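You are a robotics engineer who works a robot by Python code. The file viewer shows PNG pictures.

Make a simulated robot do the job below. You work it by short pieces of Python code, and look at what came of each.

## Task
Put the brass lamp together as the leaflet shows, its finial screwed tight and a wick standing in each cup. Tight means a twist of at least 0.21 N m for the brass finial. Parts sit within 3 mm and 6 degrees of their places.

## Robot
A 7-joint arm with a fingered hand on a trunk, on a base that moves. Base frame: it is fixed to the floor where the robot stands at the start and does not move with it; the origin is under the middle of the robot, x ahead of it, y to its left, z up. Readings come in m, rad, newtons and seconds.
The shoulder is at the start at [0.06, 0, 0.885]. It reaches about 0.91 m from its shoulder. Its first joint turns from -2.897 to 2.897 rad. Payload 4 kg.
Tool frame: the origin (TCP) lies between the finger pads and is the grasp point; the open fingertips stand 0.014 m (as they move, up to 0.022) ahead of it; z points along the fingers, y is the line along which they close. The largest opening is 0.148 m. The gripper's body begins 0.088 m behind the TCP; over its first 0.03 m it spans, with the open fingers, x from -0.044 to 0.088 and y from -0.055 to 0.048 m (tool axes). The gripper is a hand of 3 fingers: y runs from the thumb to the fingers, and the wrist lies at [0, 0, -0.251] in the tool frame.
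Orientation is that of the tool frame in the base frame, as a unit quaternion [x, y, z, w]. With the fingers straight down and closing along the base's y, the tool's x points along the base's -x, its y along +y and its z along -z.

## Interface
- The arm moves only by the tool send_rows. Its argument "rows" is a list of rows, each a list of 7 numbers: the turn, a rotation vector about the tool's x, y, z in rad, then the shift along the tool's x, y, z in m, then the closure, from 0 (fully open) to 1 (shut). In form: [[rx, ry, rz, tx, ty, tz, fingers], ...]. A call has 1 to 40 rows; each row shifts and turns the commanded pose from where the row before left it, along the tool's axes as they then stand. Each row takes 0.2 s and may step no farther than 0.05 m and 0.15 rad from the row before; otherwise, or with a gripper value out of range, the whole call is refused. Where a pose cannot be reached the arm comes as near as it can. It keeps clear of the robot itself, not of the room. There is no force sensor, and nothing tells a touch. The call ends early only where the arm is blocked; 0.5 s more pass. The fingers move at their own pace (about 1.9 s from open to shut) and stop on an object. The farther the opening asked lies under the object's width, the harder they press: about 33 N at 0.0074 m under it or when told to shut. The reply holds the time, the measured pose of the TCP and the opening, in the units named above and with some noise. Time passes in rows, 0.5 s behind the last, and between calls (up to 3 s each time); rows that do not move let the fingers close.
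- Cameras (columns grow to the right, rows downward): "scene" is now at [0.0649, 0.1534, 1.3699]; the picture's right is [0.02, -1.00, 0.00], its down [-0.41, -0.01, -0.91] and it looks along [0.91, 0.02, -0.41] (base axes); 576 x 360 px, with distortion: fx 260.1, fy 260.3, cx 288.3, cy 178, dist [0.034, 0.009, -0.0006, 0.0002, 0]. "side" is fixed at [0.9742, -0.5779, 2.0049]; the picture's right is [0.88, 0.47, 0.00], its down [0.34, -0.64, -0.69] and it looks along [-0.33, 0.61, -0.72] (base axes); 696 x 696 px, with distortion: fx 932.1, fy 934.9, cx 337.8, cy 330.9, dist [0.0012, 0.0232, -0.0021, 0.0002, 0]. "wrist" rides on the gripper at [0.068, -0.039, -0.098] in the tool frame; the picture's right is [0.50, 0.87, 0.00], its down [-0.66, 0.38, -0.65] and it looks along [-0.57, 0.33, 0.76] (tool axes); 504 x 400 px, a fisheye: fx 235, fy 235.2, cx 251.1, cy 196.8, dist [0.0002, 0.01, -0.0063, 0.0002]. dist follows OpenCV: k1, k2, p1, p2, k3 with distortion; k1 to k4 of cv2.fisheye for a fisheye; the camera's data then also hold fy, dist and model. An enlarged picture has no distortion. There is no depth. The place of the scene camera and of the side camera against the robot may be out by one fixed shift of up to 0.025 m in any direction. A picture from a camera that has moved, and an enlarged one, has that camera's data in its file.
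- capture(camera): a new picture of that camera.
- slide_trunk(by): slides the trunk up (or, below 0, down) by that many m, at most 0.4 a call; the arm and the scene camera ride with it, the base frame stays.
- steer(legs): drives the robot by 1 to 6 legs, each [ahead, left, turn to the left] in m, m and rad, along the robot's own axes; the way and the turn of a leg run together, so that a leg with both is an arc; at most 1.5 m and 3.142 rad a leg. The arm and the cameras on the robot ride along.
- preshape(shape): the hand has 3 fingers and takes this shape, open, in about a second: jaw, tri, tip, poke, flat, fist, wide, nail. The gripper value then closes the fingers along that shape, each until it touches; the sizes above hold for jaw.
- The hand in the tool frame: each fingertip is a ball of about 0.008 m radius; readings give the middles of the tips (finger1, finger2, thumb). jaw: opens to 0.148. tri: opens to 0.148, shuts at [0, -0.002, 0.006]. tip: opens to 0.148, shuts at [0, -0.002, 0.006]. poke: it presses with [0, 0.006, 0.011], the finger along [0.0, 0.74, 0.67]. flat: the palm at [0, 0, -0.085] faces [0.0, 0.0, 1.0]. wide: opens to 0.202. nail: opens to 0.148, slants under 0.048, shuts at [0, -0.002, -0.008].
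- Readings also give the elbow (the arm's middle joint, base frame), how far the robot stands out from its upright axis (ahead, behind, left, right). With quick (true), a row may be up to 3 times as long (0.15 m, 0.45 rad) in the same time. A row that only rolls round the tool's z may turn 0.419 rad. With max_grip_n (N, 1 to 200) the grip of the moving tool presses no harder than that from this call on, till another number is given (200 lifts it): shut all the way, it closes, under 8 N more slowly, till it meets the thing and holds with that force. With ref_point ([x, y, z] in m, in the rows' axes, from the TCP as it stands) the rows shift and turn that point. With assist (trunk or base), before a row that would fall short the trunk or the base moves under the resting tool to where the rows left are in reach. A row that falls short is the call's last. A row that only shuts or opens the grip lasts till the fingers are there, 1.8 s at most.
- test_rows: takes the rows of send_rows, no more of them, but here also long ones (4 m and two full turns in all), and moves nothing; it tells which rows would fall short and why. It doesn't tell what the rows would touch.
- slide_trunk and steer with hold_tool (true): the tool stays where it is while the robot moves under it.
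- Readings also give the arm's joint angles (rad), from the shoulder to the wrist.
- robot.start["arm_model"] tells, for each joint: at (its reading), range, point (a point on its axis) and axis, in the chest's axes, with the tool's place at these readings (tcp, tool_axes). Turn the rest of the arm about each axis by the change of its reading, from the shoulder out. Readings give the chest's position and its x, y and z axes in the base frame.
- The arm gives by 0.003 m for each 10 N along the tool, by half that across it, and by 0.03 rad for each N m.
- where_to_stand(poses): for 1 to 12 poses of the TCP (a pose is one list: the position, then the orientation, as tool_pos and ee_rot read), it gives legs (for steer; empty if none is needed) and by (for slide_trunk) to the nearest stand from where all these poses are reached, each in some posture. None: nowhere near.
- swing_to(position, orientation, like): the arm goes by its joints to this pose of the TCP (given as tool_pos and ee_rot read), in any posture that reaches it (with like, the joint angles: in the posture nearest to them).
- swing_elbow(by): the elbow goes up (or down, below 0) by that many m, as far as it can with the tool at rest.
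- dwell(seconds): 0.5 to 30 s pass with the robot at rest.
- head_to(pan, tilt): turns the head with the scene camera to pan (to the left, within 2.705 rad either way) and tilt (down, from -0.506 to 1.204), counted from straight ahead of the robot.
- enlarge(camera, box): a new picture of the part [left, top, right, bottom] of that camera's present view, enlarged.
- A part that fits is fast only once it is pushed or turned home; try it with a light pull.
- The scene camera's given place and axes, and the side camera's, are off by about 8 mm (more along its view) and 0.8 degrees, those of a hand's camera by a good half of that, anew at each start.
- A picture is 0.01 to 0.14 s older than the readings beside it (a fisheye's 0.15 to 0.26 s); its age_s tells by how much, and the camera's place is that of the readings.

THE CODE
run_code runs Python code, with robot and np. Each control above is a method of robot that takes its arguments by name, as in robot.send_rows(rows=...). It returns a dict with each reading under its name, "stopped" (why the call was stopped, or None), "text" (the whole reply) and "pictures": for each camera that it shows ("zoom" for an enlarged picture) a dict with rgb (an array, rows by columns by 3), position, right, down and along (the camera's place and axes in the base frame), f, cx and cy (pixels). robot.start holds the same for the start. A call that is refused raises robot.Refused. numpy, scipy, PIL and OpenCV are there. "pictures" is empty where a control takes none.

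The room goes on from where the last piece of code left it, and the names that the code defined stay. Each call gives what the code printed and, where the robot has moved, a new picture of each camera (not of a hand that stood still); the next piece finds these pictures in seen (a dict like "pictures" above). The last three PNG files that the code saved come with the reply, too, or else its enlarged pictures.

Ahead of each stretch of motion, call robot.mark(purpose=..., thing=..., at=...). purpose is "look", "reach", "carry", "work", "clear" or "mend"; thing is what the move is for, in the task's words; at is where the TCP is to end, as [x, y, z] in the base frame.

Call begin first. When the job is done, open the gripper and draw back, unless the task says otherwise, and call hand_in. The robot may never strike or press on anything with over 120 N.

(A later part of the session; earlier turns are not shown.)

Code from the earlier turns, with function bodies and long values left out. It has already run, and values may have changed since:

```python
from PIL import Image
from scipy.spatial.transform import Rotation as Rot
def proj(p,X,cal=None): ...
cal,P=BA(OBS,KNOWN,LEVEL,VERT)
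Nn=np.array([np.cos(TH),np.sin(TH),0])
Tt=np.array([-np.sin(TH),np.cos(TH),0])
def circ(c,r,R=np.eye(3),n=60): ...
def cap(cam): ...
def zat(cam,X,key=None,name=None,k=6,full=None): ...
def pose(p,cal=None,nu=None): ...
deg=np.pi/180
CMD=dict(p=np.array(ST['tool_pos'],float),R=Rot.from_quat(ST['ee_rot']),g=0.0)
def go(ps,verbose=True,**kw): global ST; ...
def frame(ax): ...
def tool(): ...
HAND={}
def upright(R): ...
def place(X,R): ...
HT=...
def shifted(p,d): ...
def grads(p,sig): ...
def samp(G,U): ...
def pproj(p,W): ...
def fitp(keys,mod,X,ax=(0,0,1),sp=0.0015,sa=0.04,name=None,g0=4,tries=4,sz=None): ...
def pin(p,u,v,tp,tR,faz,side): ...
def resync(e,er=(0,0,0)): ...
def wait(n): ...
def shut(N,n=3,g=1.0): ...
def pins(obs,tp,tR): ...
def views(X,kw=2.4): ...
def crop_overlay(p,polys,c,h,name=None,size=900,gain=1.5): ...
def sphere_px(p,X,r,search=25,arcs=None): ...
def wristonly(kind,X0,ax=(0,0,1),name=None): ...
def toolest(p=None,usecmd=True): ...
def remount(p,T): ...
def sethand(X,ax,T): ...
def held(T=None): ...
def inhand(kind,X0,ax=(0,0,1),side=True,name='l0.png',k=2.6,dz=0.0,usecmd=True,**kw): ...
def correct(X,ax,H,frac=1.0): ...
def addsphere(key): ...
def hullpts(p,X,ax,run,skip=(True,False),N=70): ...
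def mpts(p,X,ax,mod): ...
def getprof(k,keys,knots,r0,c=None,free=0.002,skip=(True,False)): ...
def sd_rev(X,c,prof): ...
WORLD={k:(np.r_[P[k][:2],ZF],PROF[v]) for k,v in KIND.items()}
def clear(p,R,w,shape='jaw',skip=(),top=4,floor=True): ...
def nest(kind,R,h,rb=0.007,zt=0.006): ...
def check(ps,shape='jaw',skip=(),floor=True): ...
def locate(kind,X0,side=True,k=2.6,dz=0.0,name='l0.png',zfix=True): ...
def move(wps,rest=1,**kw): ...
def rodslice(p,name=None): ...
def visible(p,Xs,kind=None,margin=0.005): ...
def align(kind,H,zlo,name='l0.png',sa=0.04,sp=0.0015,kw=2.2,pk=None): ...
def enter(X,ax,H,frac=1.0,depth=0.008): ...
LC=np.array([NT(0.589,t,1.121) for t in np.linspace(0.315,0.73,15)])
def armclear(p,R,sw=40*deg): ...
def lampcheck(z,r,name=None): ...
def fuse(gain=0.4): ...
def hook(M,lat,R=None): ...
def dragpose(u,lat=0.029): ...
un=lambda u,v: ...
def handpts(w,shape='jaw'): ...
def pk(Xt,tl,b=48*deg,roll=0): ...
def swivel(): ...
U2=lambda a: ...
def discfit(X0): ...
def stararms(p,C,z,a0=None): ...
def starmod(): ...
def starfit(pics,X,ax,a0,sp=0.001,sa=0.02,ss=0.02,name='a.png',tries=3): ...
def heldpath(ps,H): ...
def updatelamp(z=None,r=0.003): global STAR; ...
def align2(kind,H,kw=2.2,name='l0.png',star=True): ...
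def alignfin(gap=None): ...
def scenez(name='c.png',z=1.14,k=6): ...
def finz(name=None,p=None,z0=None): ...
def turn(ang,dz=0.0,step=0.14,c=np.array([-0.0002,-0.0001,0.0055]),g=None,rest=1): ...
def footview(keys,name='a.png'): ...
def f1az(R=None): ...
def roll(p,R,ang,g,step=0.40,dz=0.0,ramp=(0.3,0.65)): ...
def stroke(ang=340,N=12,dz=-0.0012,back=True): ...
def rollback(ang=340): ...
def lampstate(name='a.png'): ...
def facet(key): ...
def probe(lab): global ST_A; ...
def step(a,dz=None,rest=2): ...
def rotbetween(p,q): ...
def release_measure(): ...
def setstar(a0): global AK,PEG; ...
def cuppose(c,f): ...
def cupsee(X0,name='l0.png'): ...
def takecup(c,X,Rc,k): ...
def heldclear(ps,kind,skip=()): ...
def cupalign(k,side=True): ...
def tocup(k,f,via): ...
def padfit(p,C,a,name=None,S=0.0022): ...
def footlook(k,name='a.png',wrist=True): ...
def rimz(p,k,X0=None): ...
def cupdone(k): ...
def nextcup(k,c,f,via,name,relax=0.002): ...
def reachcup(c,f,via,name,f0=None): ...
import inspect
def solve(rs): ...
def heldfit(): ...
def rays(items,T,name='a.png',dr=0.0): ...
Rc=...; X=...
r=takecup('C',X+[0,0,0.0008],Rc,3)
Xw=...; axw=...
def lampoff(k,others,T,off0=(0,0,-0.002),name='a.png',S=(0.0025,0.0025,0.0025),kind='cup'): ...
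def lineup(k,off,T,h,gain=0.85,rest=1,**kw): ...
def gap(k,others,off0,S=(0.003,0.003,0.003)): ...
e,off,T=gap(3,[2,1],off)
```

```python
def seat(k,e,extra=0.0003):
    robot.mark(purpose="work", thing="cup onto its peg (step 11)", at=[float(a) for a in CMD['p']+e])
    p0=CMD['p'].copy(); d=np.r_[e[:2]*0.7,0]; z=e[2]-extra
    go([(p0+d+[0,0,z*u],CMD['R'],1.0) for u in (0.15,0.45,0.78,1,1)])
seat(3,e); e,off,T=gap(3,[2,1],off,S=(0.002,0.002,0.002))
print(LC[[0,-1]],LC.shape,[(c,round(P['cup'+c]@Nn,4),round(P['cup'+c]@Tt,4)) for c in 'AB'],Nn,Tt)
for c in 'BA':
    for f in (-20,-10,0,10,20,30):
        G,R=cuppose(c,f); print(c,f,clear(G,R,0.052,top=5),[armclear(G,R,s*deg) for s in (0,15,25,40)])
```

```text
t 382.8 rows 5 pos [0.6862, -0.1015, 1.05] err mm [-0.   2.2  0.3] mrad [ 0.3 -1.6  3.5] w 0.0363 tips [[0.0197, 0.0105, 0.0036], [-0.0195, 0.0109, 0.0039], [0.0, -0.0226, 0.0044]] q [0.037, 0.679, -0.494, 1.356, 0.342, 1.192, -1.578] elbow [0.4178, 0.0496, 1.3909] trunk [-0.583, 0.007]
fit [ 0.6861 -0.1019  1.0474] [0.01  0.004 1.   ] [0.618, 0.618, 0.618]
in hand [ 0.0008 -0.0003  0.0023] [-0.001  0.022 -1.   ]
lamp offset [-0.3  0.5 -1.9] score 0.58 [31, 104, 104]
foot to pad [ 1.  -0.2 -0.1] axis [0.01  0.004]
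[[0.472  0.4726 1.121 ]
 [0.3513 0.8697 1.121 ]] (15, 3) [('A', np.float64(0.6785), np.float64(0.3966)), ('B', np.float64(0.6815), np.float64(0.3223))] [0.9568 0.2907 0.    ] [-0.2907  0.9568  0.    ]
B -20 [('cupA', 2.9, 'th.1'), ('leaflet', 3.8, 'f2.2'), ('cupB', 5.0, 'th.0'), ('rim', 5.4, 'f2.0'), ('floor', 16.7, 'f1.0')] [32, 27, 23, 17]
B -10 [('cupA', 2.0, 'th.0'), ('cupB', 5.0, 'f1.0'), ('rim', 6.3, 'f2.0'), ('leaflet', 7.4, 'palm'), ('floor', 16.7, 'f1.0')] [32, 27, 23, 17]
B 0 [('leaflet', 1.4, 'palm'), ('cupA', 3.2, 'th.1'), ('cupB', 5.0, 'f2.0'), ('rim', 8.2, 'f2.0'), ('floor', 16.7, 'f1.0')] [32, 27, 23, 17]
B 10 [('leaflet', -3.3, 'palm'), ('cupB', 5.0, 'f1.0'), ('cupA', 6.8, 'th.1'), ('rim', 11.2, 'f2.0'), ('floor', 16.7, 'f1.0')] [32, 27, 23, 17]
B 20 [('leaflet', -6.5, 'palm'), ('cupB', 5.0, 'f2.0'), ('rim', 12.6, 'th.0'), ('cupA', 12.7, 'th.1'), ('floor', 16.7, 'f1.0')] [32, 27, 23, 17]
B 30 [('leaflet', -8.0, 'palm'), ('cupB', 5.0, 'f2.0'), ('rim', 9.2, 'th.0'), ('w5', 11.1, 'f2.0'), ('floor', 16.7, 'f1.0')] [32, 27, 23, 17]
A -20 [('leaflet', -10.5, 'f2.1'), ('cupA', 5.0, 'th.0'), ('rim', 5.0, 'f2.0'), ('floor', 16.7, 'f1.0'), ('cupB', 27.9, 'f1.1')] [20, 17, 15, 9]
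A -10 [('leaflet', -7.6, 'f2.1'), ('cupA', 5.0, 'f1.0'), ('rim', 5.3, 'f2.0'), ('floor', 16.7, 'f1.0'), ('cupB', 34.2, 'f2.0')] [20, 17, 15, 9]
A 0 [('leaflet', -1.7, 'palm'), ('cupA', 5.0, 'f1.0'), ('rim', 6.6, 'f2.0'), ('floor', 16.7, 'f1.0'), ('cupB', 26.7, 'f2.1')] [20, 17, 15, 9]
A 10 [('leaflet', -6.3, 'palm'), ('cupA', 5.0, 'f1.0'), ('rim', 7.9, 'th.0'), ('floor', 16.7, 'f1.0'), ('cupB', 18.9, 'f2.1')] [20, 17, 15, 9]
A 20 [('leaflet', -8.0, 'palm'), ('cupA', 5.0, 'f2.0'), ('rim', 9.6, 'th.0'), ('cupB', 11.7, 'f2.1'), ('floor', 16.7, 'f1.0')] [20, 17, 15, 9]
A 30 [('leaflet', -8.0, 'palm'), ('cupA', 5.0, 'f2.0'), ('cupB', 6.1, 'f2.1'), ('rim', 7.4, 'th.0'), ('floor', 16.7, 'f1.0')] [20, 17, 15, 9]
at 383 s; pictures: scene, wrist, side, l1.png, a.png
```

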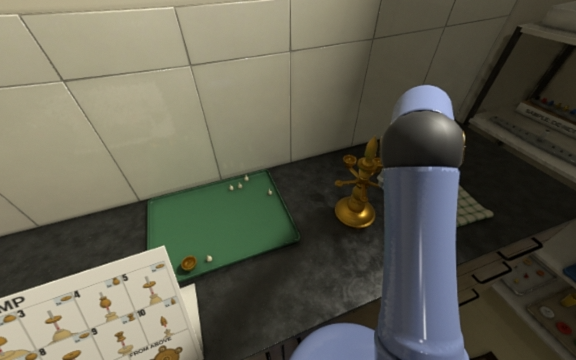

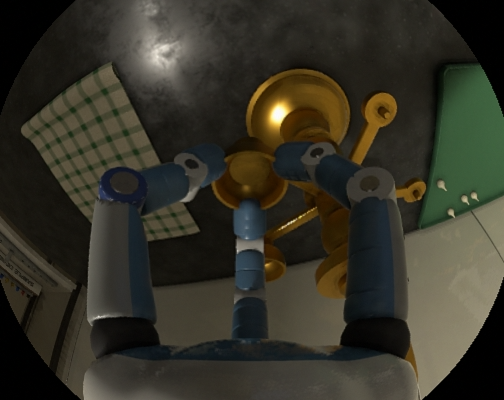

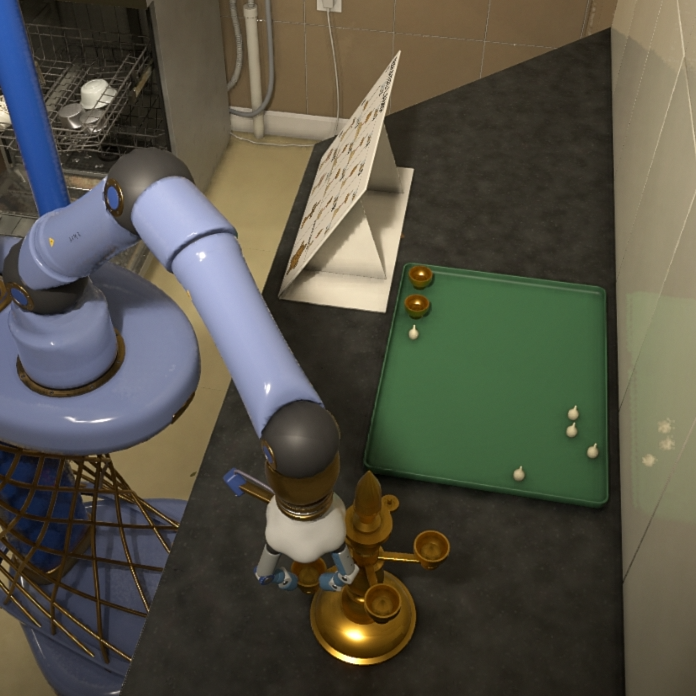

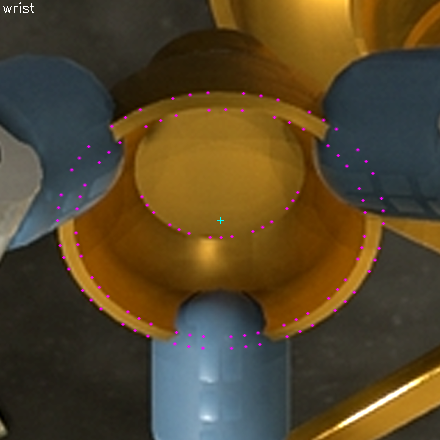

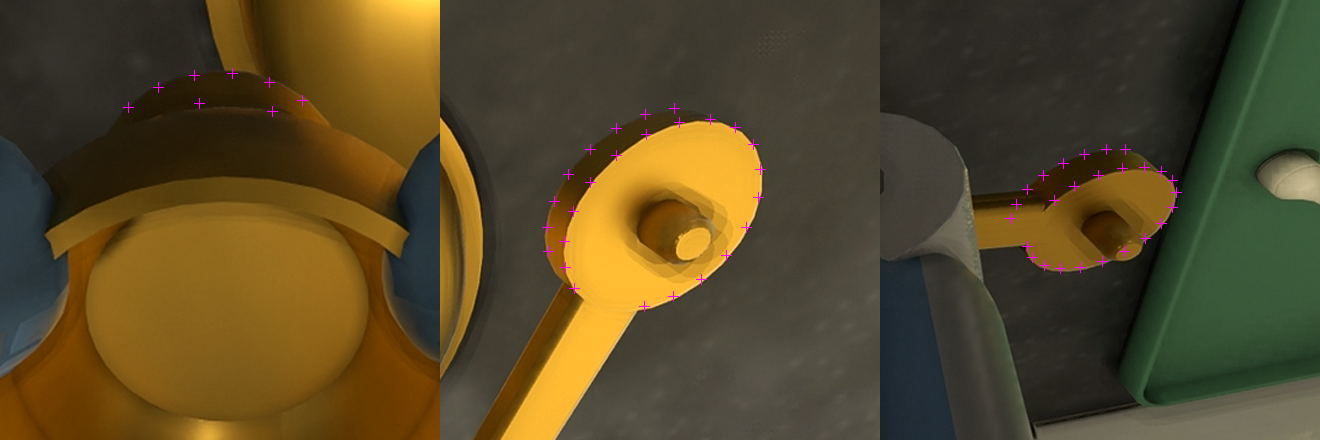

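```python
src=inspect.getsource(clear).replace("np.maximum(n-0.628,0)","np.maximum(n-np.maximum(0.594,0.625-(X[:,2]-0.86)*0.2),0)")
import linecache
fn='<clear2>'; linecache.cache[fn]=(len(src),None,src.splitlines(True),fn); exec(compile(src,fn,'exec'),globals())
X,Rc=nextcup(3,'B',15,[(0.625,-0.085,1.10),(0.59,0.06,1.10),(0.59,0.30,1.05),(0.575,0.45,1.01)],"cup (step 11)",relax=0.0003)
for k in (3,4,0): rimz(zat('side',PEG[k]+[0,0,0.03],'vs',k=6),k)
footlook(3,'b.png',wrist=False); print(swivel()/deg)
```

```text
t 384.4 rows 2 pos [0.687, -0.1025, 1.0495] err mm [ 0.8  1.2 -0.5] mrad [ 0.3 -1.6  3.5] w 0.0521 tips [[0.0293, 0.0167, 0.0053], [-0.0289, 0.0175, 0.0062], [-0.0002, -0.0325, 0.0051]] q [0.037, 0.679, -0.494, 1.358, 0.342, 1.19, -1.58] elbow [0.4178, 0.0496, 1.3909] trunk [-0.583, 0.007]
rows 25 reach 0.5773 [('L_cup3', (4.4, 'f2.0', 0)), ('cupB', (15.4, 'th.0', 23)), ('L_fin', (18.2, 'palm', 0)), ('L_cup4', (20.5, 'f2.1', 0)), ('cupA', (23.8, 'th.0', 23))]
arm 41
every row is in reach
fingertips at the last pose, as now bent (base frame): [[0.59, 0.516, 0.888], [0.549, 0.475, 0.888], [0.534, 0.531, 0.888]]
t 389.5 rows 25 pos [0.5592, 0.5072, 0.9189] err mm [0.8 0.7 0.4] mrad [ 2.6 -1.1  5. ] w 0.0527 tips [[0.0293, 0.0167, 0.0053], [-0.0289, 0.0175, 0.0062], [0.0, -0.034, 0.006]] q [-1.168, 0.986, -0.569, 1.274, 0.553, 1.035, 1.306] elbow [0.3138, 0.3435, 1.3073] trunk [-0.583, 0.007]
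resync [0.5 0.4 0.4] [ 1.9 -0.9  4.8]
fit [0.5583 0.5047 0.8887] [ 0. -0.  1.] [0.836, 0.836, 0.836]
seen - map [-0.1 -1.8 -4. ]
cup 3 rim: side offset mm 0.04 height mm 0.88 score 0.87
cup 4 rim: side offset mm -0.22 height mm -1.86 score 0.76
cup 0 rim: side offset mm 0.27 height mm -0.31 score 0.89
27.172121430875958
at 390 s; pictures: scene, wrist, side, l0.png, b.png
```

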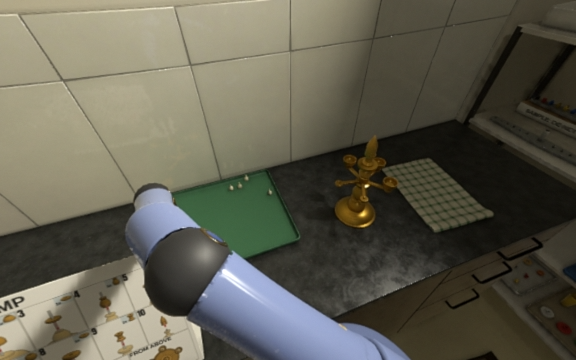

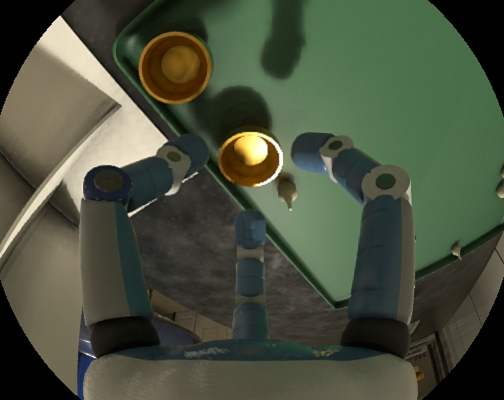

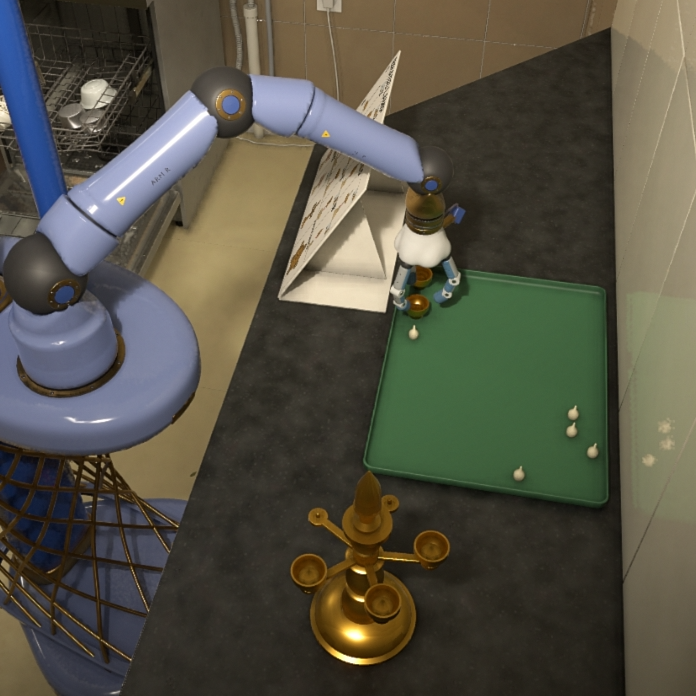

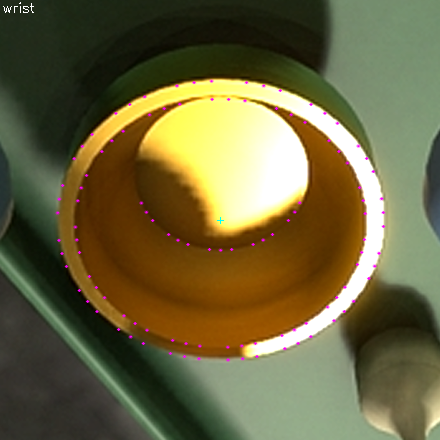

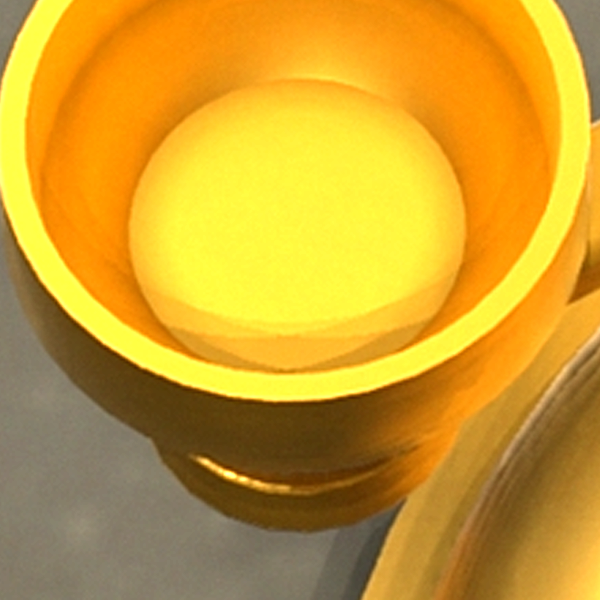

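```python
r=takecup('B',X+[0,0,0.0012],Rc,2)
if r:
    if np.linalg.norm(HAND['a'][:2])>0.025: print('refit'); HAND['a']=np.array([0,0,-1.]); heldfit()
    ps,ok=tocup(2,46,[(0.585,0.42,1.02),(0.60,0.22,1.08),(0.615,0.06,1.092)]); print(ok)
    if ok:
        go(ps,max_grip_n=10); fuse(); e,off,T=gap(2,[1,3,0],(0,0,-0.002),S=(0.004,0.004,0.004))
```

```text
t 391.0 rows 5 pos [0.558, 0.5048, 0.8916] err mm [-0.3  0.1 -1.2] mrad [ 3.4 -2.9  5. ] w 0.0527 tips [[0.0293, 0.0167, 0.0053], [-0.0289, 0.0175, 0.0062], [0.0, -0.034, 0.006]] q [-1.159, 1.019, -0.55, 1.292, 0.567, 0.983, 1.292] elbow [0.3199, 0.3427, 1.2981] trunk [-0.583, 0.007]
t 392.3 rows 2 pos [0.558, 0.5047, 0.8913] err mm [-0.3  0.  -1.5] mrad [ 2.6 -1.1  5. ] w 0.0387 tips [[0.0228, 0.0128, 0.0057], [-0.0212, 0.0135, 0.0055], [0.0003, -0.0263, 0.0053]] q [-1.159, 1.019, -0.55, 1.292, 0.567, 0.981, 1.292] elbow [0.3199, 0.3427, 1.2981] trunk [-0.583, 0.007]
t 392.9 rows 1 pos [0.5581, 0.5047, 0.8913] err mm [-0.2  0.  -1.5] mrad [ 3.4 -2.9  5. ] w 0.0377 tips [[0.0224, 0.0134, 0.0047], [-0.0211, 0.0127, 0.0053], [0.0003, -0.0263, 0.0053]] q [-1.159, 1.019, -0.55, 1.292, 0.567, 0.981, 1.292] elbow [0.3199, 0.3427, 1.2981] trunk [-0.583, 0.007]
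t 394.4 rows 5 pos [0.5577, 0.5058, 0.9093] err mm [-0.6  1.1  0.5] mrad [ 3.4 -2.9  5. ] w 0.0379 tips [[0.0224, 0.0134, 0.0047], [-0.0211, 0.0127, 0.0053], [0.0003, -0.0263, 0.0053]] q [-1.164, 0.993, -0.559, 1.29, 0.553, 1.009, 1.3] elbow [0.3151, 0.345, 1.3063] trunk [-0.583, 0.007]
fit [0.5584 0.5072 0.9101] [ 0.006 -0.042  0.999] [0.786, 0.786, 0.786, 0.785]
in hand [ 0.0019 -0.0008 -0.001 ] [-0.023  0.033 -0.999]
refit
fit [0.5587 0.5076 0.9105] [ 0.026 -0.051  0.998] [0.818, 0.816, 0.804]
in hand [ 0.0024 -0.0009 -0.0014] [-0.015  0.053 -0.998]
rows 25 reach 0.5776 [('L_pad2', (18.0, 'th.0', 23)), ('L_fin', (19.8, 'palm', 23)), ('leaflet', (26.3, 'palm', 4)), ('L_arm2_4', (26.4, 'f1.0', 23)), ('L_dish', (27.2, 'f1.1', 22))]
held part clears 4.0 ('L_pad2', 23)
arm 38
every row is in reach
fingertips at the last pose, as now bent (base frame): [[0.671, -0.001, 1.054], [0.66, -0.043, 1.054], [0.627, -0.013, 1.052]]
True
t 399.6 rows 25 pos [0.6522, -0.0196, 1.0586] err mm [-0.6  0.9 -1.1] mrad [ 1.7 -0.2 -1. ] w 0.038 tips [[0.0235, 0.0129, 0.0061], [-0.0211, 0.0127, 0.0053], [0.0003, -0.0263, 0.0053]] q [-0.346, 0.515, -0.724, 1.677, 0.377, 1.038, -0.243] elbow [0.3649, 0.1178, 1.4294] trunk [-0.583, 0.007]
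resync [-0.3  1.3 -0.8] [ 2.2 -1.  -0.9]
fit [ 0.6522 -0.0175  1.0592] [-0.05   0.01   0.999] [0.863, 0.863, 0.862]
in hand [ 0.0017 -0.0006 -0.0003] [-0.016  0.003 -1.   ]
lamp offset [ 0.7 -0.6 -3.1] score 0.64 [74, 104, 46, 120]
foot to pad [ -0.6  -0.7 -13.2] axis [-0.05  0.01]
at 400 s; pictures: scene, wrist, side, l0.png, l1.png, a.png
```

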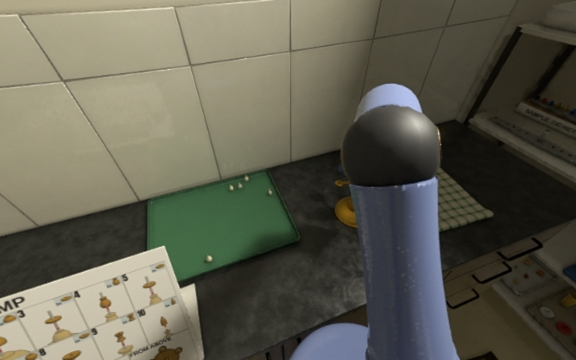

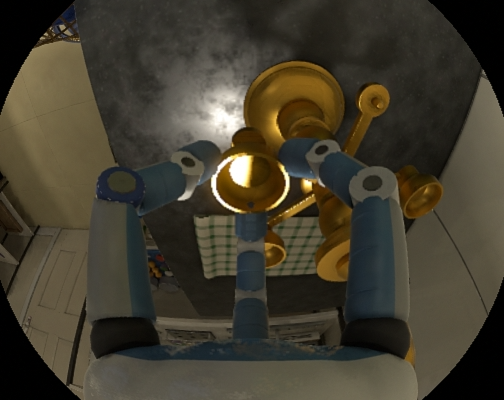

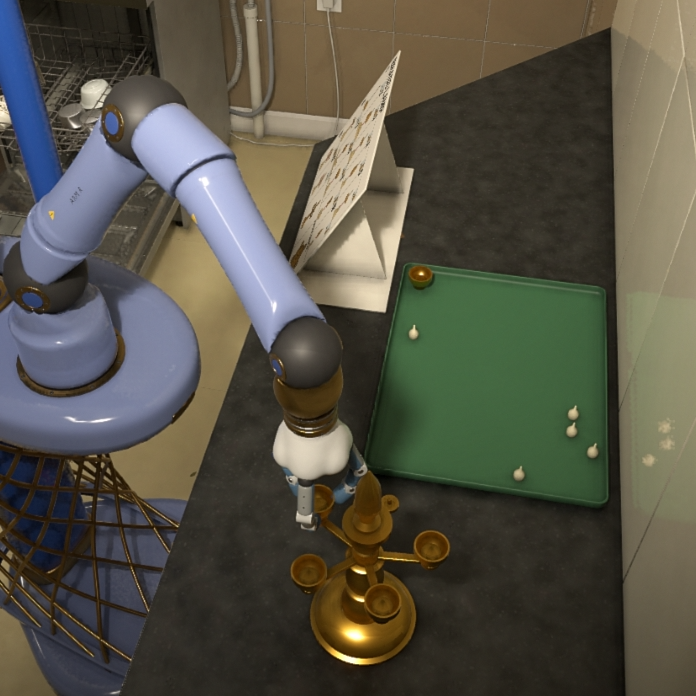

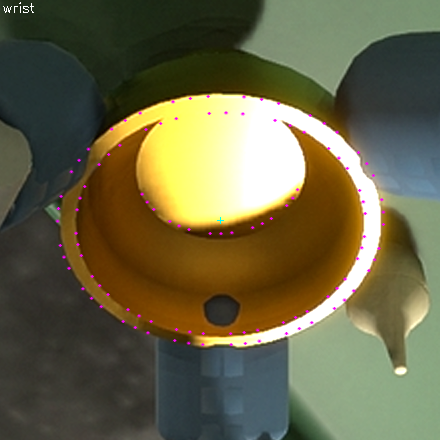

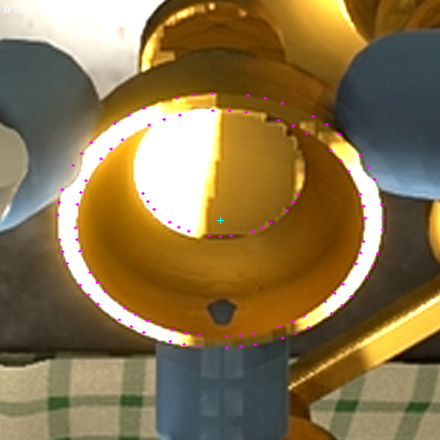

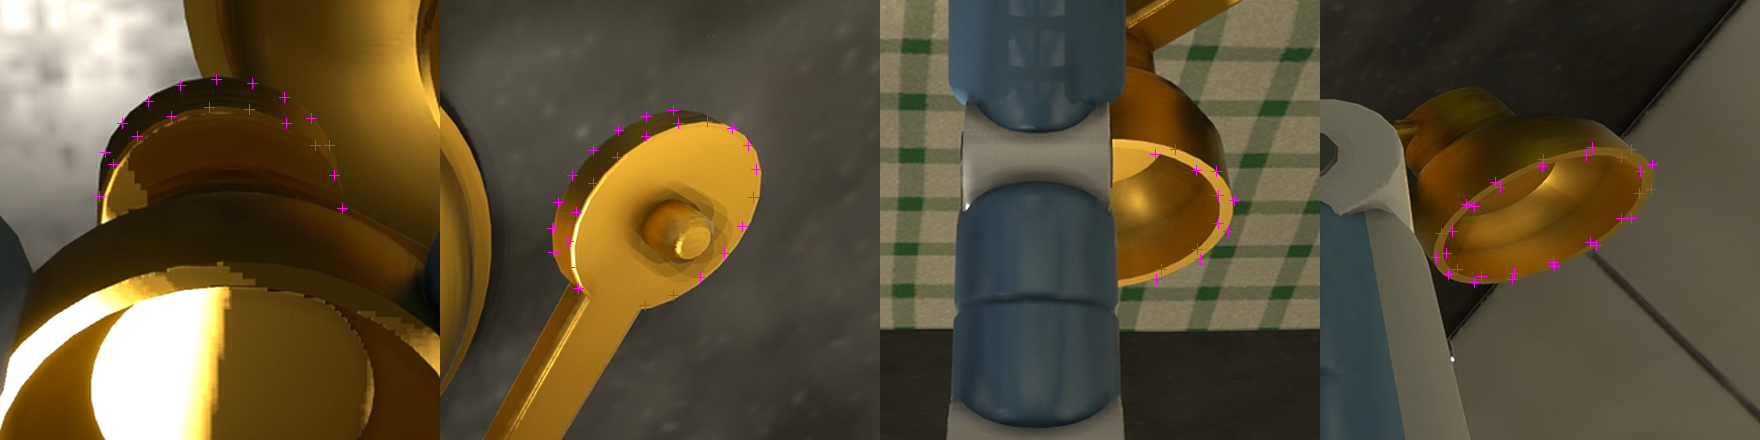

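```python
lineup(2,off,T,0.0100); e,off,T=gap(2,[1,0],off)
if np.linalg.norm(e[:2])<0.0011 and -0.0115<e[2]<-0.007:
    seat(2,e); e,off,T=gap(2,[1,0],off,S=(0.002,0.002,0.002))
```

```text
t 400.5 rows 3 pos [0.6533, -0.0193, 1.0561] err mm [-0.1  1.5 -0.2] mrad [2.  1.8 0.3] w 0.038 tips [[0.0235, 0.0129, 0.0061], [-0.0211, 0.0127, 0.0053], [0.0003, -0.0263, 0.0053]] q [-0.321, 0.555, -0.712, 1.625, 0.38, 1.105, -0.243] elbow [0.3784, 0.1192, 1.4236] trunk [-0.583, 0.007]
fit [ 0.6532 -0.019   1.0552] [0.012 0.038 0.999] [0.846, 0.846, 0.846]
in hand [0.0007 0.0001 0.0012] [ 0.024  0.004 -1.   ]
lamp offset [ 1.1 -0.6 -0.8] score 0.63 [72, 104, 120]
foot to pad [ 0.7  1.5 -6.8] axis [0.012 0.038]
at 401 s; pictures: scene, wrist, side, l1.png, a.png
```

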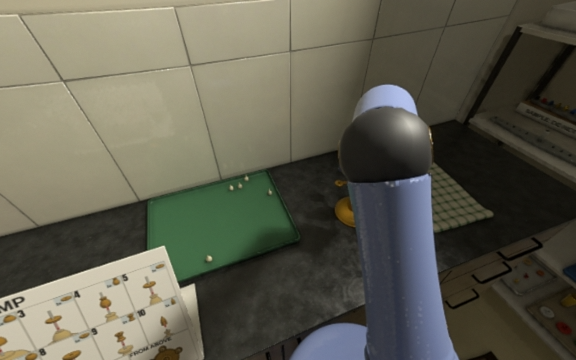

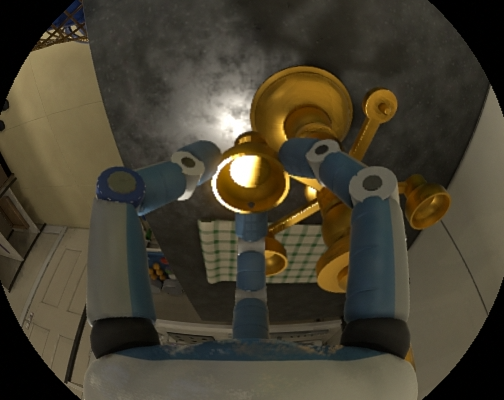

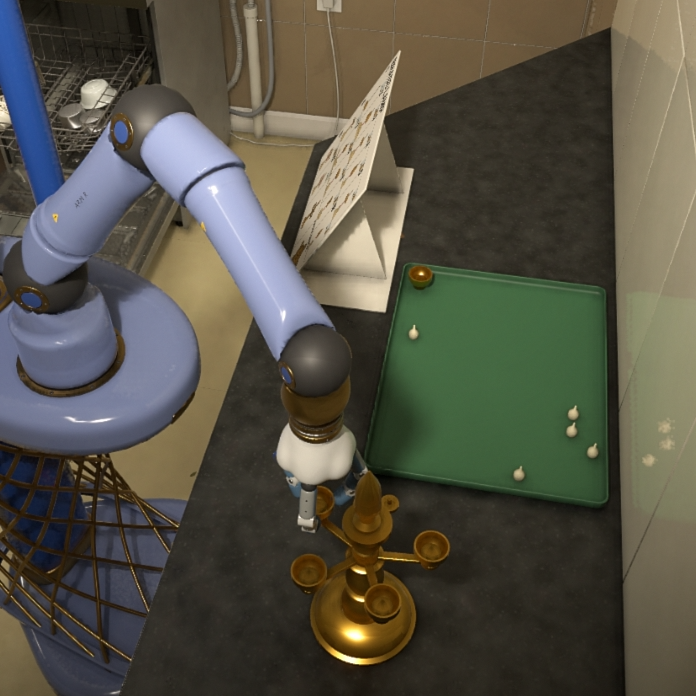

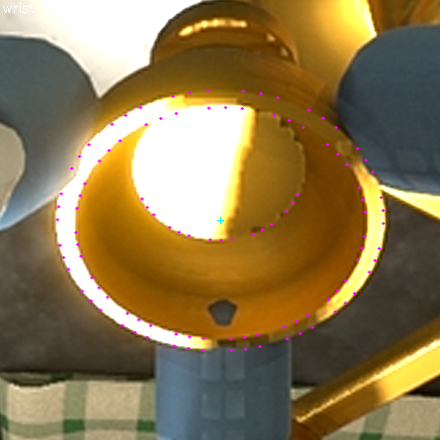

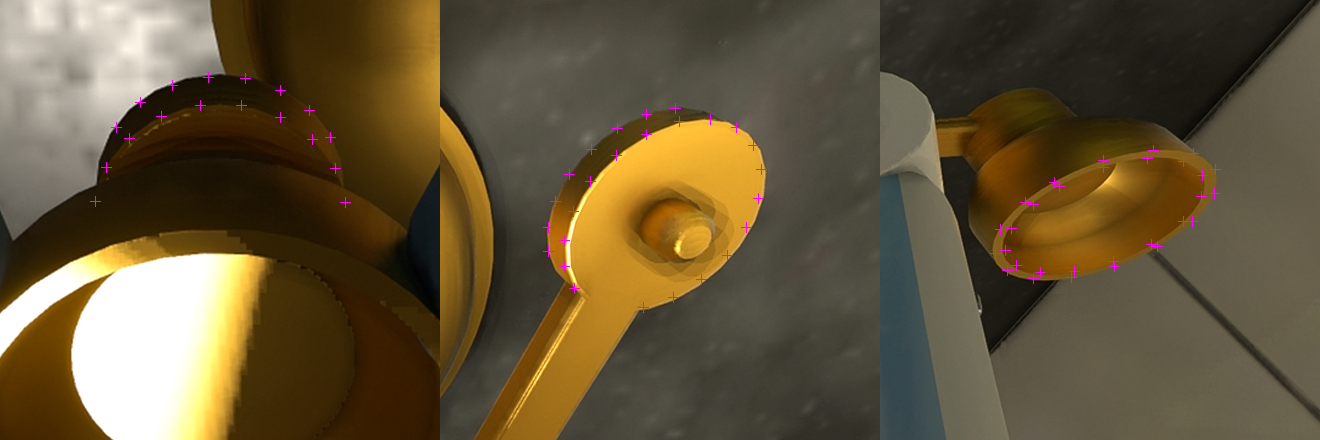

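```python
HAND.update(h=np.array([0.0012,-0.0002,0.0005]),a=np.array([0.004,0.003,-1.])); Xw,axw=held(T); foot=Xw-axw*HT['cup']; C=PEG[2]+[0,0,0.0055]+off
print(((C-foot)*1e3).round(1),axw)
w=remount(zat('wrist',C,'vw',k=6),T)
ov=[(circ(C,0.0119),(255,0,255)),(circ(foot,0.0117),(0,255,0)),(circ(Xw,0.021,frame(axw)),(0,255,255))]
s=zat('side',C+[0,0,0.015],'vs',k=6)
Image.fromarray(np.hstack([crop_overlay(w,[],proj(w,C+[0,0,0.008]),170,size=600,gain=2.0),crop_overlay(w,ov,proj(w,C+[0,0,0.008]),170,size=600,gain=2.0),crop_overlay(s,[],proj(s,C+[0,0,0.012]),150,size=600,gain=2.0)])).save('a.png')
```

```text
[ 0.7  0.4 -7.5] [0.0061 0.0187 0.9998]
at 401 s; pictures: a.png
```

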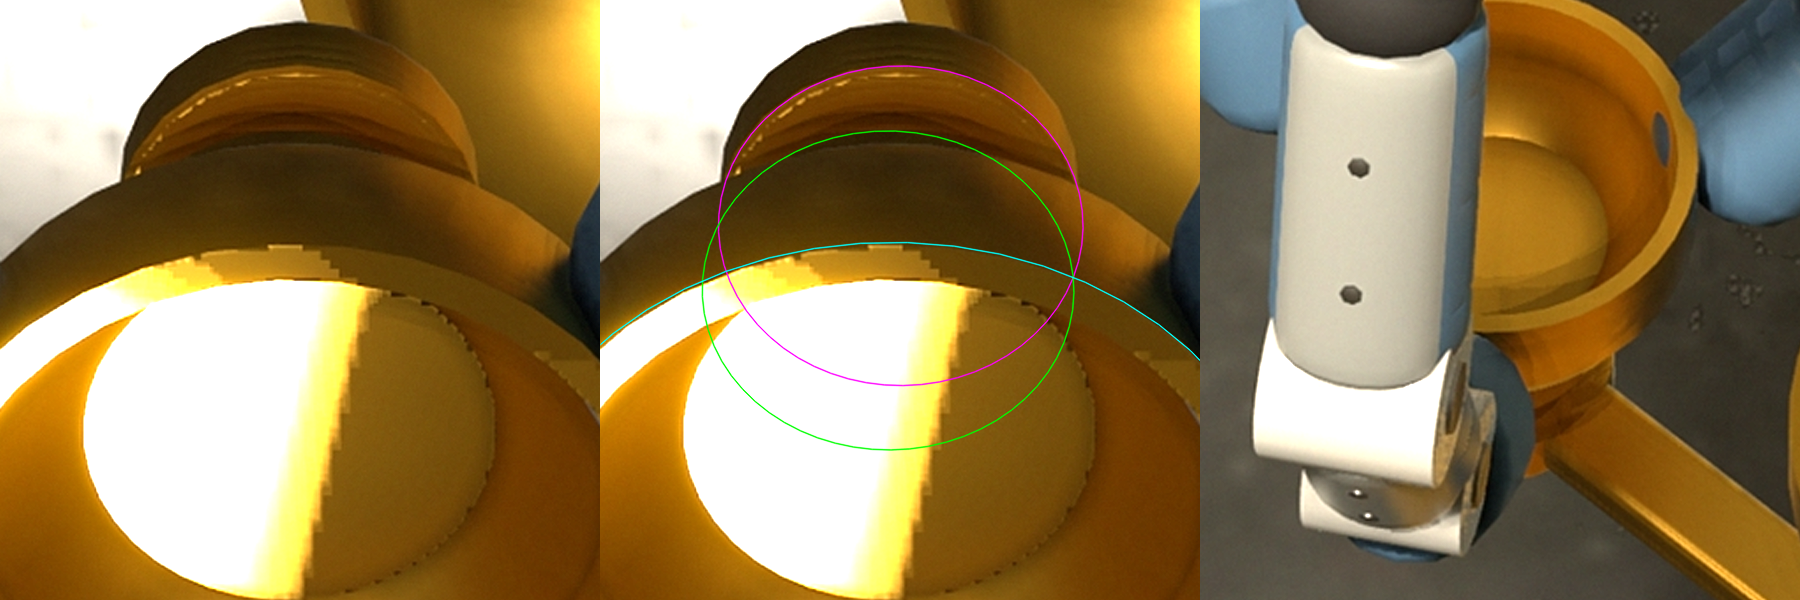

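```python
seat(2,C-foot); e,off,T=gap(2,[1,0],off,S=(0.002,0.002,0.002))
if abs(e[2])<0.0016 and np.linalg.norm(e[:2])<0.002:
    X,Rc=nextcup(2,'A',10,[(0.62,0.06,1.10),(0.60,0.25,1.08),(0.575,0.49,1.03)],"cup (step 11)",relax=0.0003)
    for k in (2,3,4,0): rimz(zat('side',PEG[k]+[0,0,0.03],'vs',k=6),k)
    footlook(2,'b.png',wrist=False); print(swivel()/deg)
```

```text
t 401.6 rows 5 pos [0.6551, -0.0196, 1.0482] err mm [ 1.2  1.  -0.3] mrad [4.8 1.5 0.3] w 0.0373 tips [[0.0206, 0.0119, 0.0048], [-0.02, 0.0108, 0.005], [0.0002, -0.0247, 0.0047]] q [-0.309, 0.569, -0.703, 1.627, 0.391, 1.091, -0.251] elbow [0.3811, 0.1161, 1.4165] trunk [-0.583, 0.007]
fit [ 0.6542 -0.0195  1.0476] [ 0.041 -0.01   0.999] [0.778, 0.777, 0.776]
in hand [ 0.0004 -0.0003  0.001 ] [-0.014  0.044 -0.999]
lamp offset [ 0.7 -0.2 -2. ] score 0.65 [57, 104, 120]
foot to pad [ 0.2  1.  -0.4] axis [ 0.041 -0.01 ]
t 402.9 rows 2 pos [0.6537, -0.0212, 1.0484] err mm [-0.2 -0.6 -0.4] mrad [3.2 0.2 0.3] w 0.053 tips [[0.0284, 0.017, 0.0046], [-0.0279, 0.0158, 0.0056], [0.0001, -0.0349, 0.0051]] q [-0.311, 0.569, -0.703, 1.628, 0.389, 1.089, -0.251] elbow [0.3811, 0.1161, 1.4165] trunk [-0.583, 0.007]
rows 24 reach 0.6168 [('L_cup2', (3.1, 'th.0', 0)), ('L_fin', (13.8, 'palm', 0)), ('cupA', (15.4, 'f1.0', 22)), ('L_cup3', (16.8, 'f2.1', 0)), ('L_spool', (22.4, 'palm', 0))]
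arm 34
every row is in reach
fingertips at the last pose, as now bent (base frame): [[0.566, 0.583, 0.889], [0.521, 0.547, 0.888], [0.511, 0.603, 0.889]]
t 408.1 rows 24 pos [0.5325, 0.5775, 0.9167] err mm [-1.4  0.8 -1.8] mrad [3.8 1.4 2.3] w 0.0513 tips [[0.0302, 0.0174, 0.0046], [-0.0297, 0.0154, 0.0069], [0.0005, -0.0344, 0.0061]] q [-1.225, 1.117, -0.599, 1.009, 0.586, 1.162, 1.552] elbow [0.3046, 0.368, 1.2711] trunk [-0.583, 0.007]
resync [-0.8  0.8 -1.2] [3.5 0.4 2.4]
fit [0.5353 0.5755 0.892 ] [-0.004  0.007  1.   ] [0.828, 0.826, 0.826]
seen - map [ 1.4 -1.2 -0.7]
cup 2 rim: side offset mm 0.02 height mm -1.35 score 0.89
cup 3 rim: side offset mm -0.08 height mm 0.37 score 0.88
cup 4 rim: side offset mm -0.46 height mm -1.78 score 0.77
cup 0 rim: side offset mm 0.3 height mm 0.05 score 0.89
30.315607811997626
at 408 s; pictures: scene, wrist, side, a.png, l0.png, b.png
```

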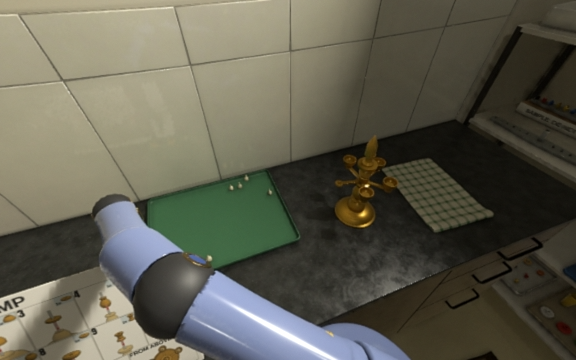

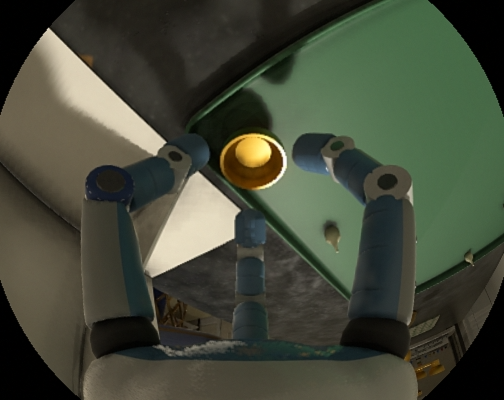

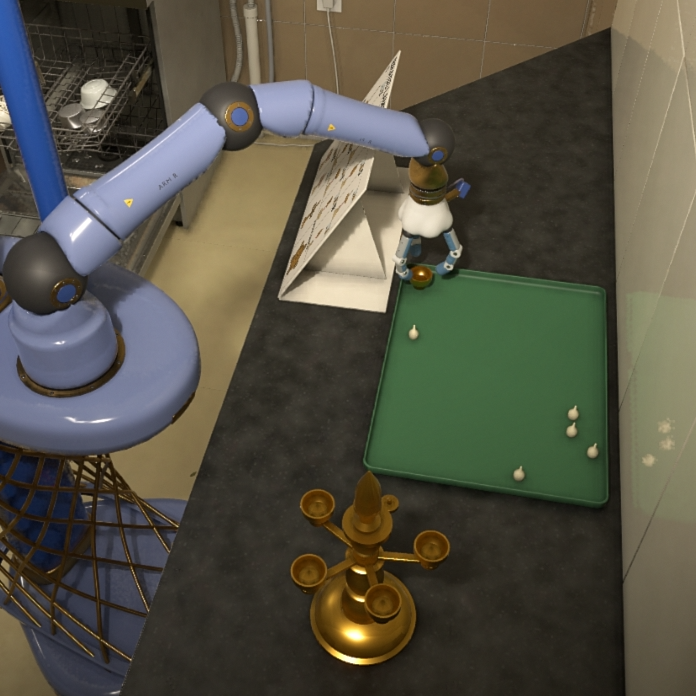

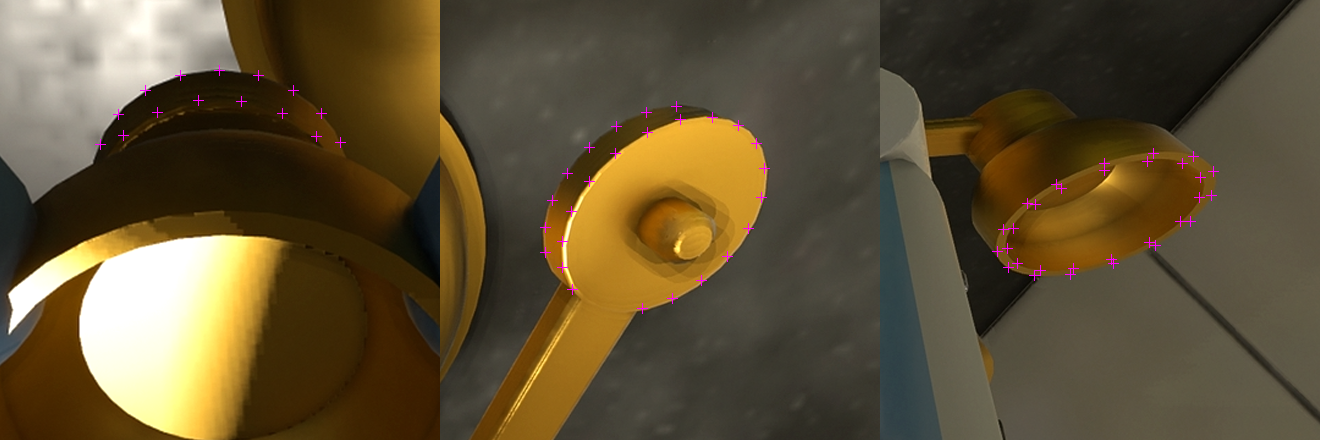

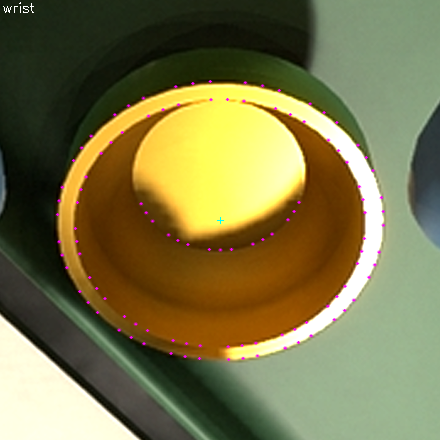

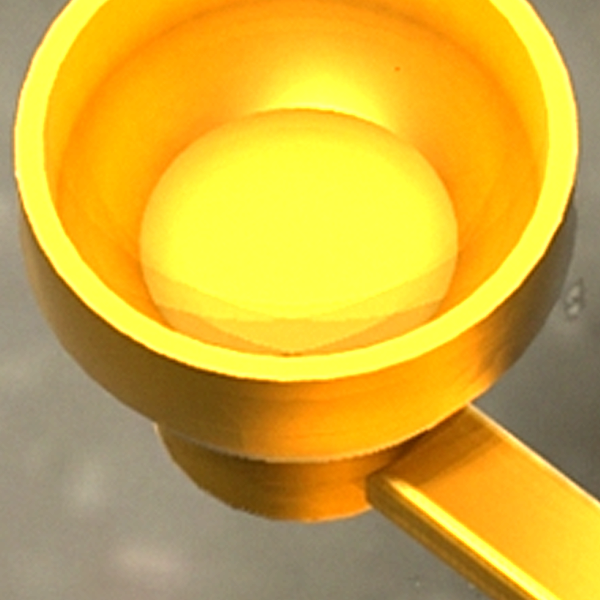

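```python
r=takecup('A',X+[0,0,0.0008],Rc,1)
if r:
    HAND['a']=np.array([0,0,-1.])
    ps,ok=tocup(1,-26,[(0.585,0.48,1.03),(0.665,0.24,1.08),(0.71,0.11,1.088)]); print(ok)
    if ok:
        go(ps,max_grip_n=10); fuse(); e,off,T=gap(1,[0,2,4],(0,0,-0.002),S=(0.004,0.004,0.004))
```

```text
t 409.4 rows 5 pos [0.5331, 0.5761, 0.8943] err mm [-2.2  0.6 -1.4] mrad [3.8 1.4 2.3] w 0.0513 tips [[0.0302, 0.0174, 0.0046], [-0.0297, 0.0154, 0.0069], [0.0005, -0.0344, 0.0061]] q [-1.218, 1.148, -0.585, 1.016, 0.593, 1.124, 1.543] elbow [0.3078, 0.3693, 1.2585] trunk [-0.583, 0.007]
t 410.6 rows 2 pos [0.533, 0.5761, 0.8942] err mm [-2.3  0.6 -1.5] mrad [3.8 1.4 2.3] w 0.0361 tips [[0.0239, 0.0142, 0.0056], [-0.0219, 0.0134, 0.0061], [0.0, -0.0258, 0.0057]] q [-1.218, 1.148, -0.585, 1.016, 0.593, 1.122, 1.543] elbow [0.3078, 0.3693, 1.2585] trunk [-0.583, 0.007]
t 411.2 rows 1 pos [0.5331, 0.5761, 0.8943] err mm [-2.2  0.6 -1.4] mrad [3.8 1.4 2.3] w 0.0358 tips [[0.0233, 0.0142, 0.0046], [-0.0219, 0.0134, 0.0061], [0.0, -0.0258, 0.0057]] q [-1.218, 1.148, -0.585, 1.016, 0.593, 1.122, 1.543] elbow [0.3078, 0.3693, 1.2585] trunk [-0.583, 0.007]
t 412.4 rows 5 pos [0.5346, 0.576, 0.911] err mm [-0.7  0.5 -0.7] mrad [3.8 1.4 2.3] w 0.0358 tips [[0.0233, 0.0142, 0.0046], [-0.0219, 0.0134, 0.0061], [0.0, -0.0258, 0.0057]] q [-1.218, 1.122, -0.59, 1.014, 0.583, 1.148, 1.546] elbow [0.307, 0.3659, 1.2637] trunk [-0.583, 0.007]
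fit [0.5365 0.5763 0.9092] [-0.019  0.011  1.   ] [0.792, 0.792, 0.792, 0.771]
in hand [0.0013 0.0005 0.0024] [-0.006 -0.024 -1.   ]
rows 26 reach 0.6152 [('L_fin', (16.3, 'palm', 24)), ('L_pad1', (22.0, 'f1.0', 24)), ('leaflet', (27.8, 'palm', 0)), ('L_dish', (27.8, 'f1.1', 24)), ('L_spool', (28.8, 'palm', 24))]
held part clears 4.0 ('L_pad1', 24)
arm 34
every row is in reach
fingertips at the last pose, as now bent (base frame): [[0.745, 0.03, 1.058], [0.7, 0.028, 1.057], [0.719, 0.067, 1.057]]
True
t 417.7 rows 26 pos [0.72, 0.0409, 1.0647] err mm [-1.  -0.9  1.2] mrad [-2.  -0.1  2.2] w 0.0367 tips [[0.0235, 0.0139, 0.0065], [-0.0219, 0.0134, 0.0061], [0.0, -0.0258, 0.0057]] q [-0.421, 0.768, -0.834, 1.316, 0.562, 1.293, 1.082] elbow [0.4209, 0.1556, 1.3737] trunk [-0.583, 0.007]
resync [-0.3 -0.4  0.8] [-3.  -1.1  0.5]
fit [0.7224 0.0412 1.0613] [0.005 0.01  1.   ] [0.798, 0.798, 0.798]
in hand [0.0018 0.0007 0.0027] [ 0.006 -0.008 -1.   ]
lamp offset [-0.2  0.3 -4.6] score 0.6 [75, 120, 47, 120]
foot to pad [ -0.1   0.8 -16.7] axis [0.005 0.01 ]
at 418 s; pictures: scene, wrist, side, l0.png, l1.png, a.png
```

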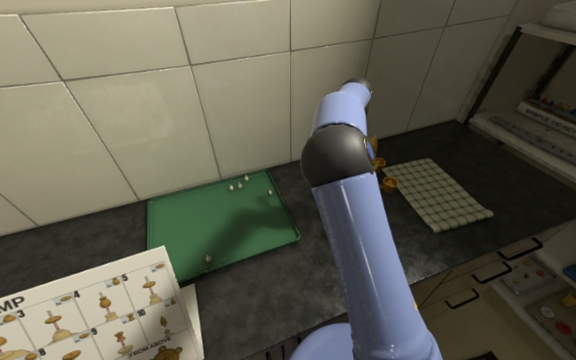

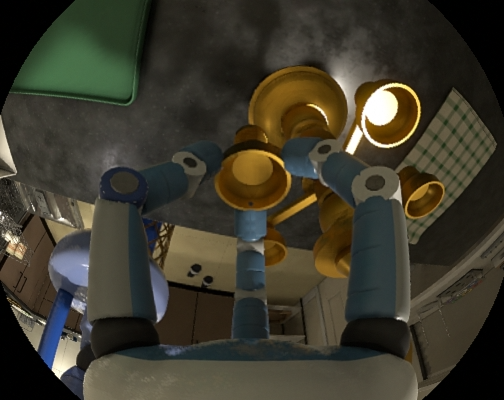

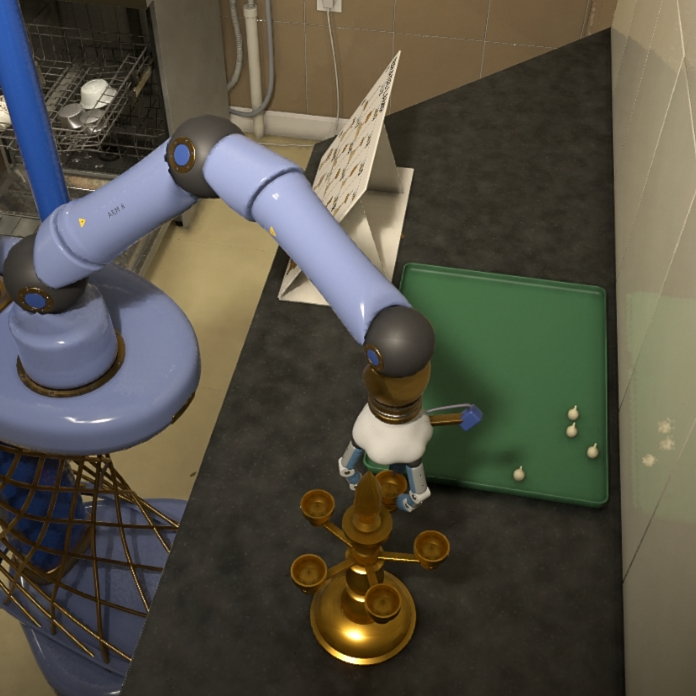

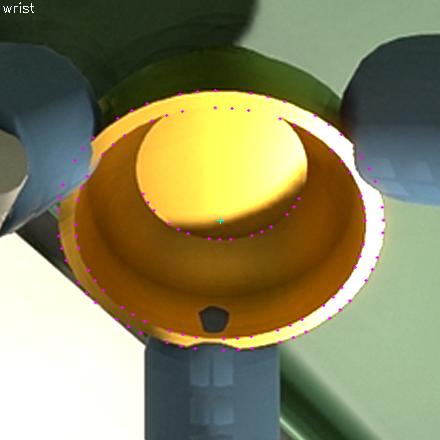

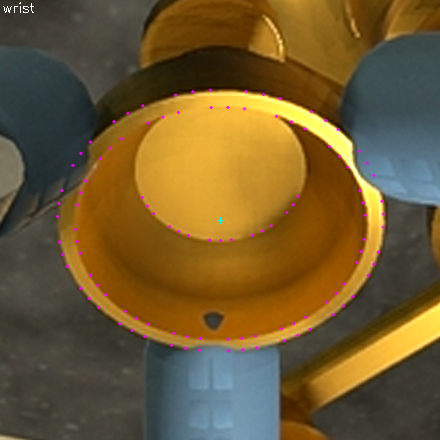

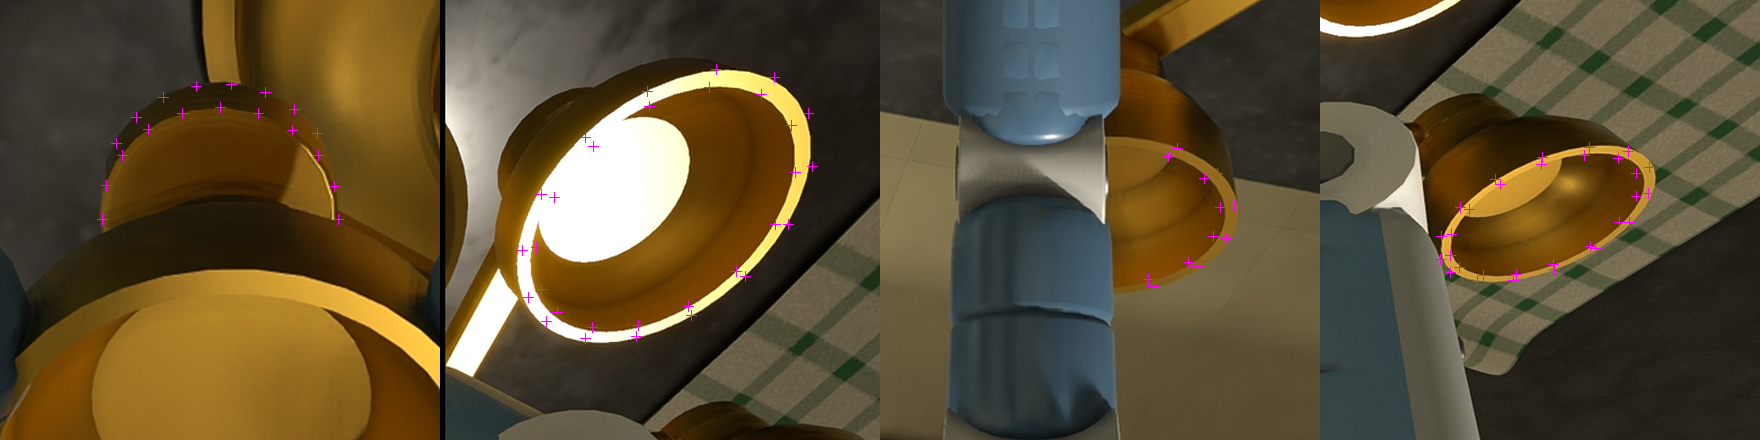

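```python
e,off,T=gap(1,[0,2,4],off,S=(0.003,0.003,0.003))
lineup(1,off,T,0.0108,gain=0.8,rest=2); e,off,T=gap(1,[0,2,4],off)
if np.linalg.norm(e[:2])<0.0011 and -0.0125<e[2]<-0.007:
    seat(1,e); e,off,T=gap(1,[0,2,4],off,S=(0.002,0.002,0.002))
```

```text
fit [0.7222 0.0408 1.0609] [ 0.017 -0.009  1.   ] [0.797, 0.795, 0.794]
in hand [0.0015 0.0011 0.0031] [ 0.017  0.013 -1.   ]
lamp offset [-0.2  0.3 -4.6] score 0.6 [78, 120, 47, 120]
foot to pad [  0.5   0.6 -16.3] axis [ 0.017 -0.009]
t 418.8 rows 5 pos [0.7215, 0.0426, 1.0567] err mm [ 0.6  0.2 -1.5] mrad [ 4.4 -2.6 -1.8] w 0.0367 tips [[0.0235, 0.0139, 0.0065], [-0.0219, 0.0134, 0.0061], [0.0, -0.0258, 0.0057]] q [-0.431, 0.763, -0.833, 1.349, 0.569, 1.251, 1.077] elbow [0.4178, 0.1575, 1.3772] trunk [-0.583, 0.007]
fit [0.7235 0.0422 1.0557] [-0.019 -0.004  1.   ] [0.804, 0.804, 0.804]
in hand [0.0021 0.0005 0.0021] [-0.     0.011 -1.   ]
lamp offset [ 0.7  0.1 -1. ] score 0.58 [64, 120, 48, 120]
foot to pad [-1.  -0.8 -7.5] axis [-0.019 -0.004]
at 419 s; pictures: scene, wrist, side, l1.png, a.png
```

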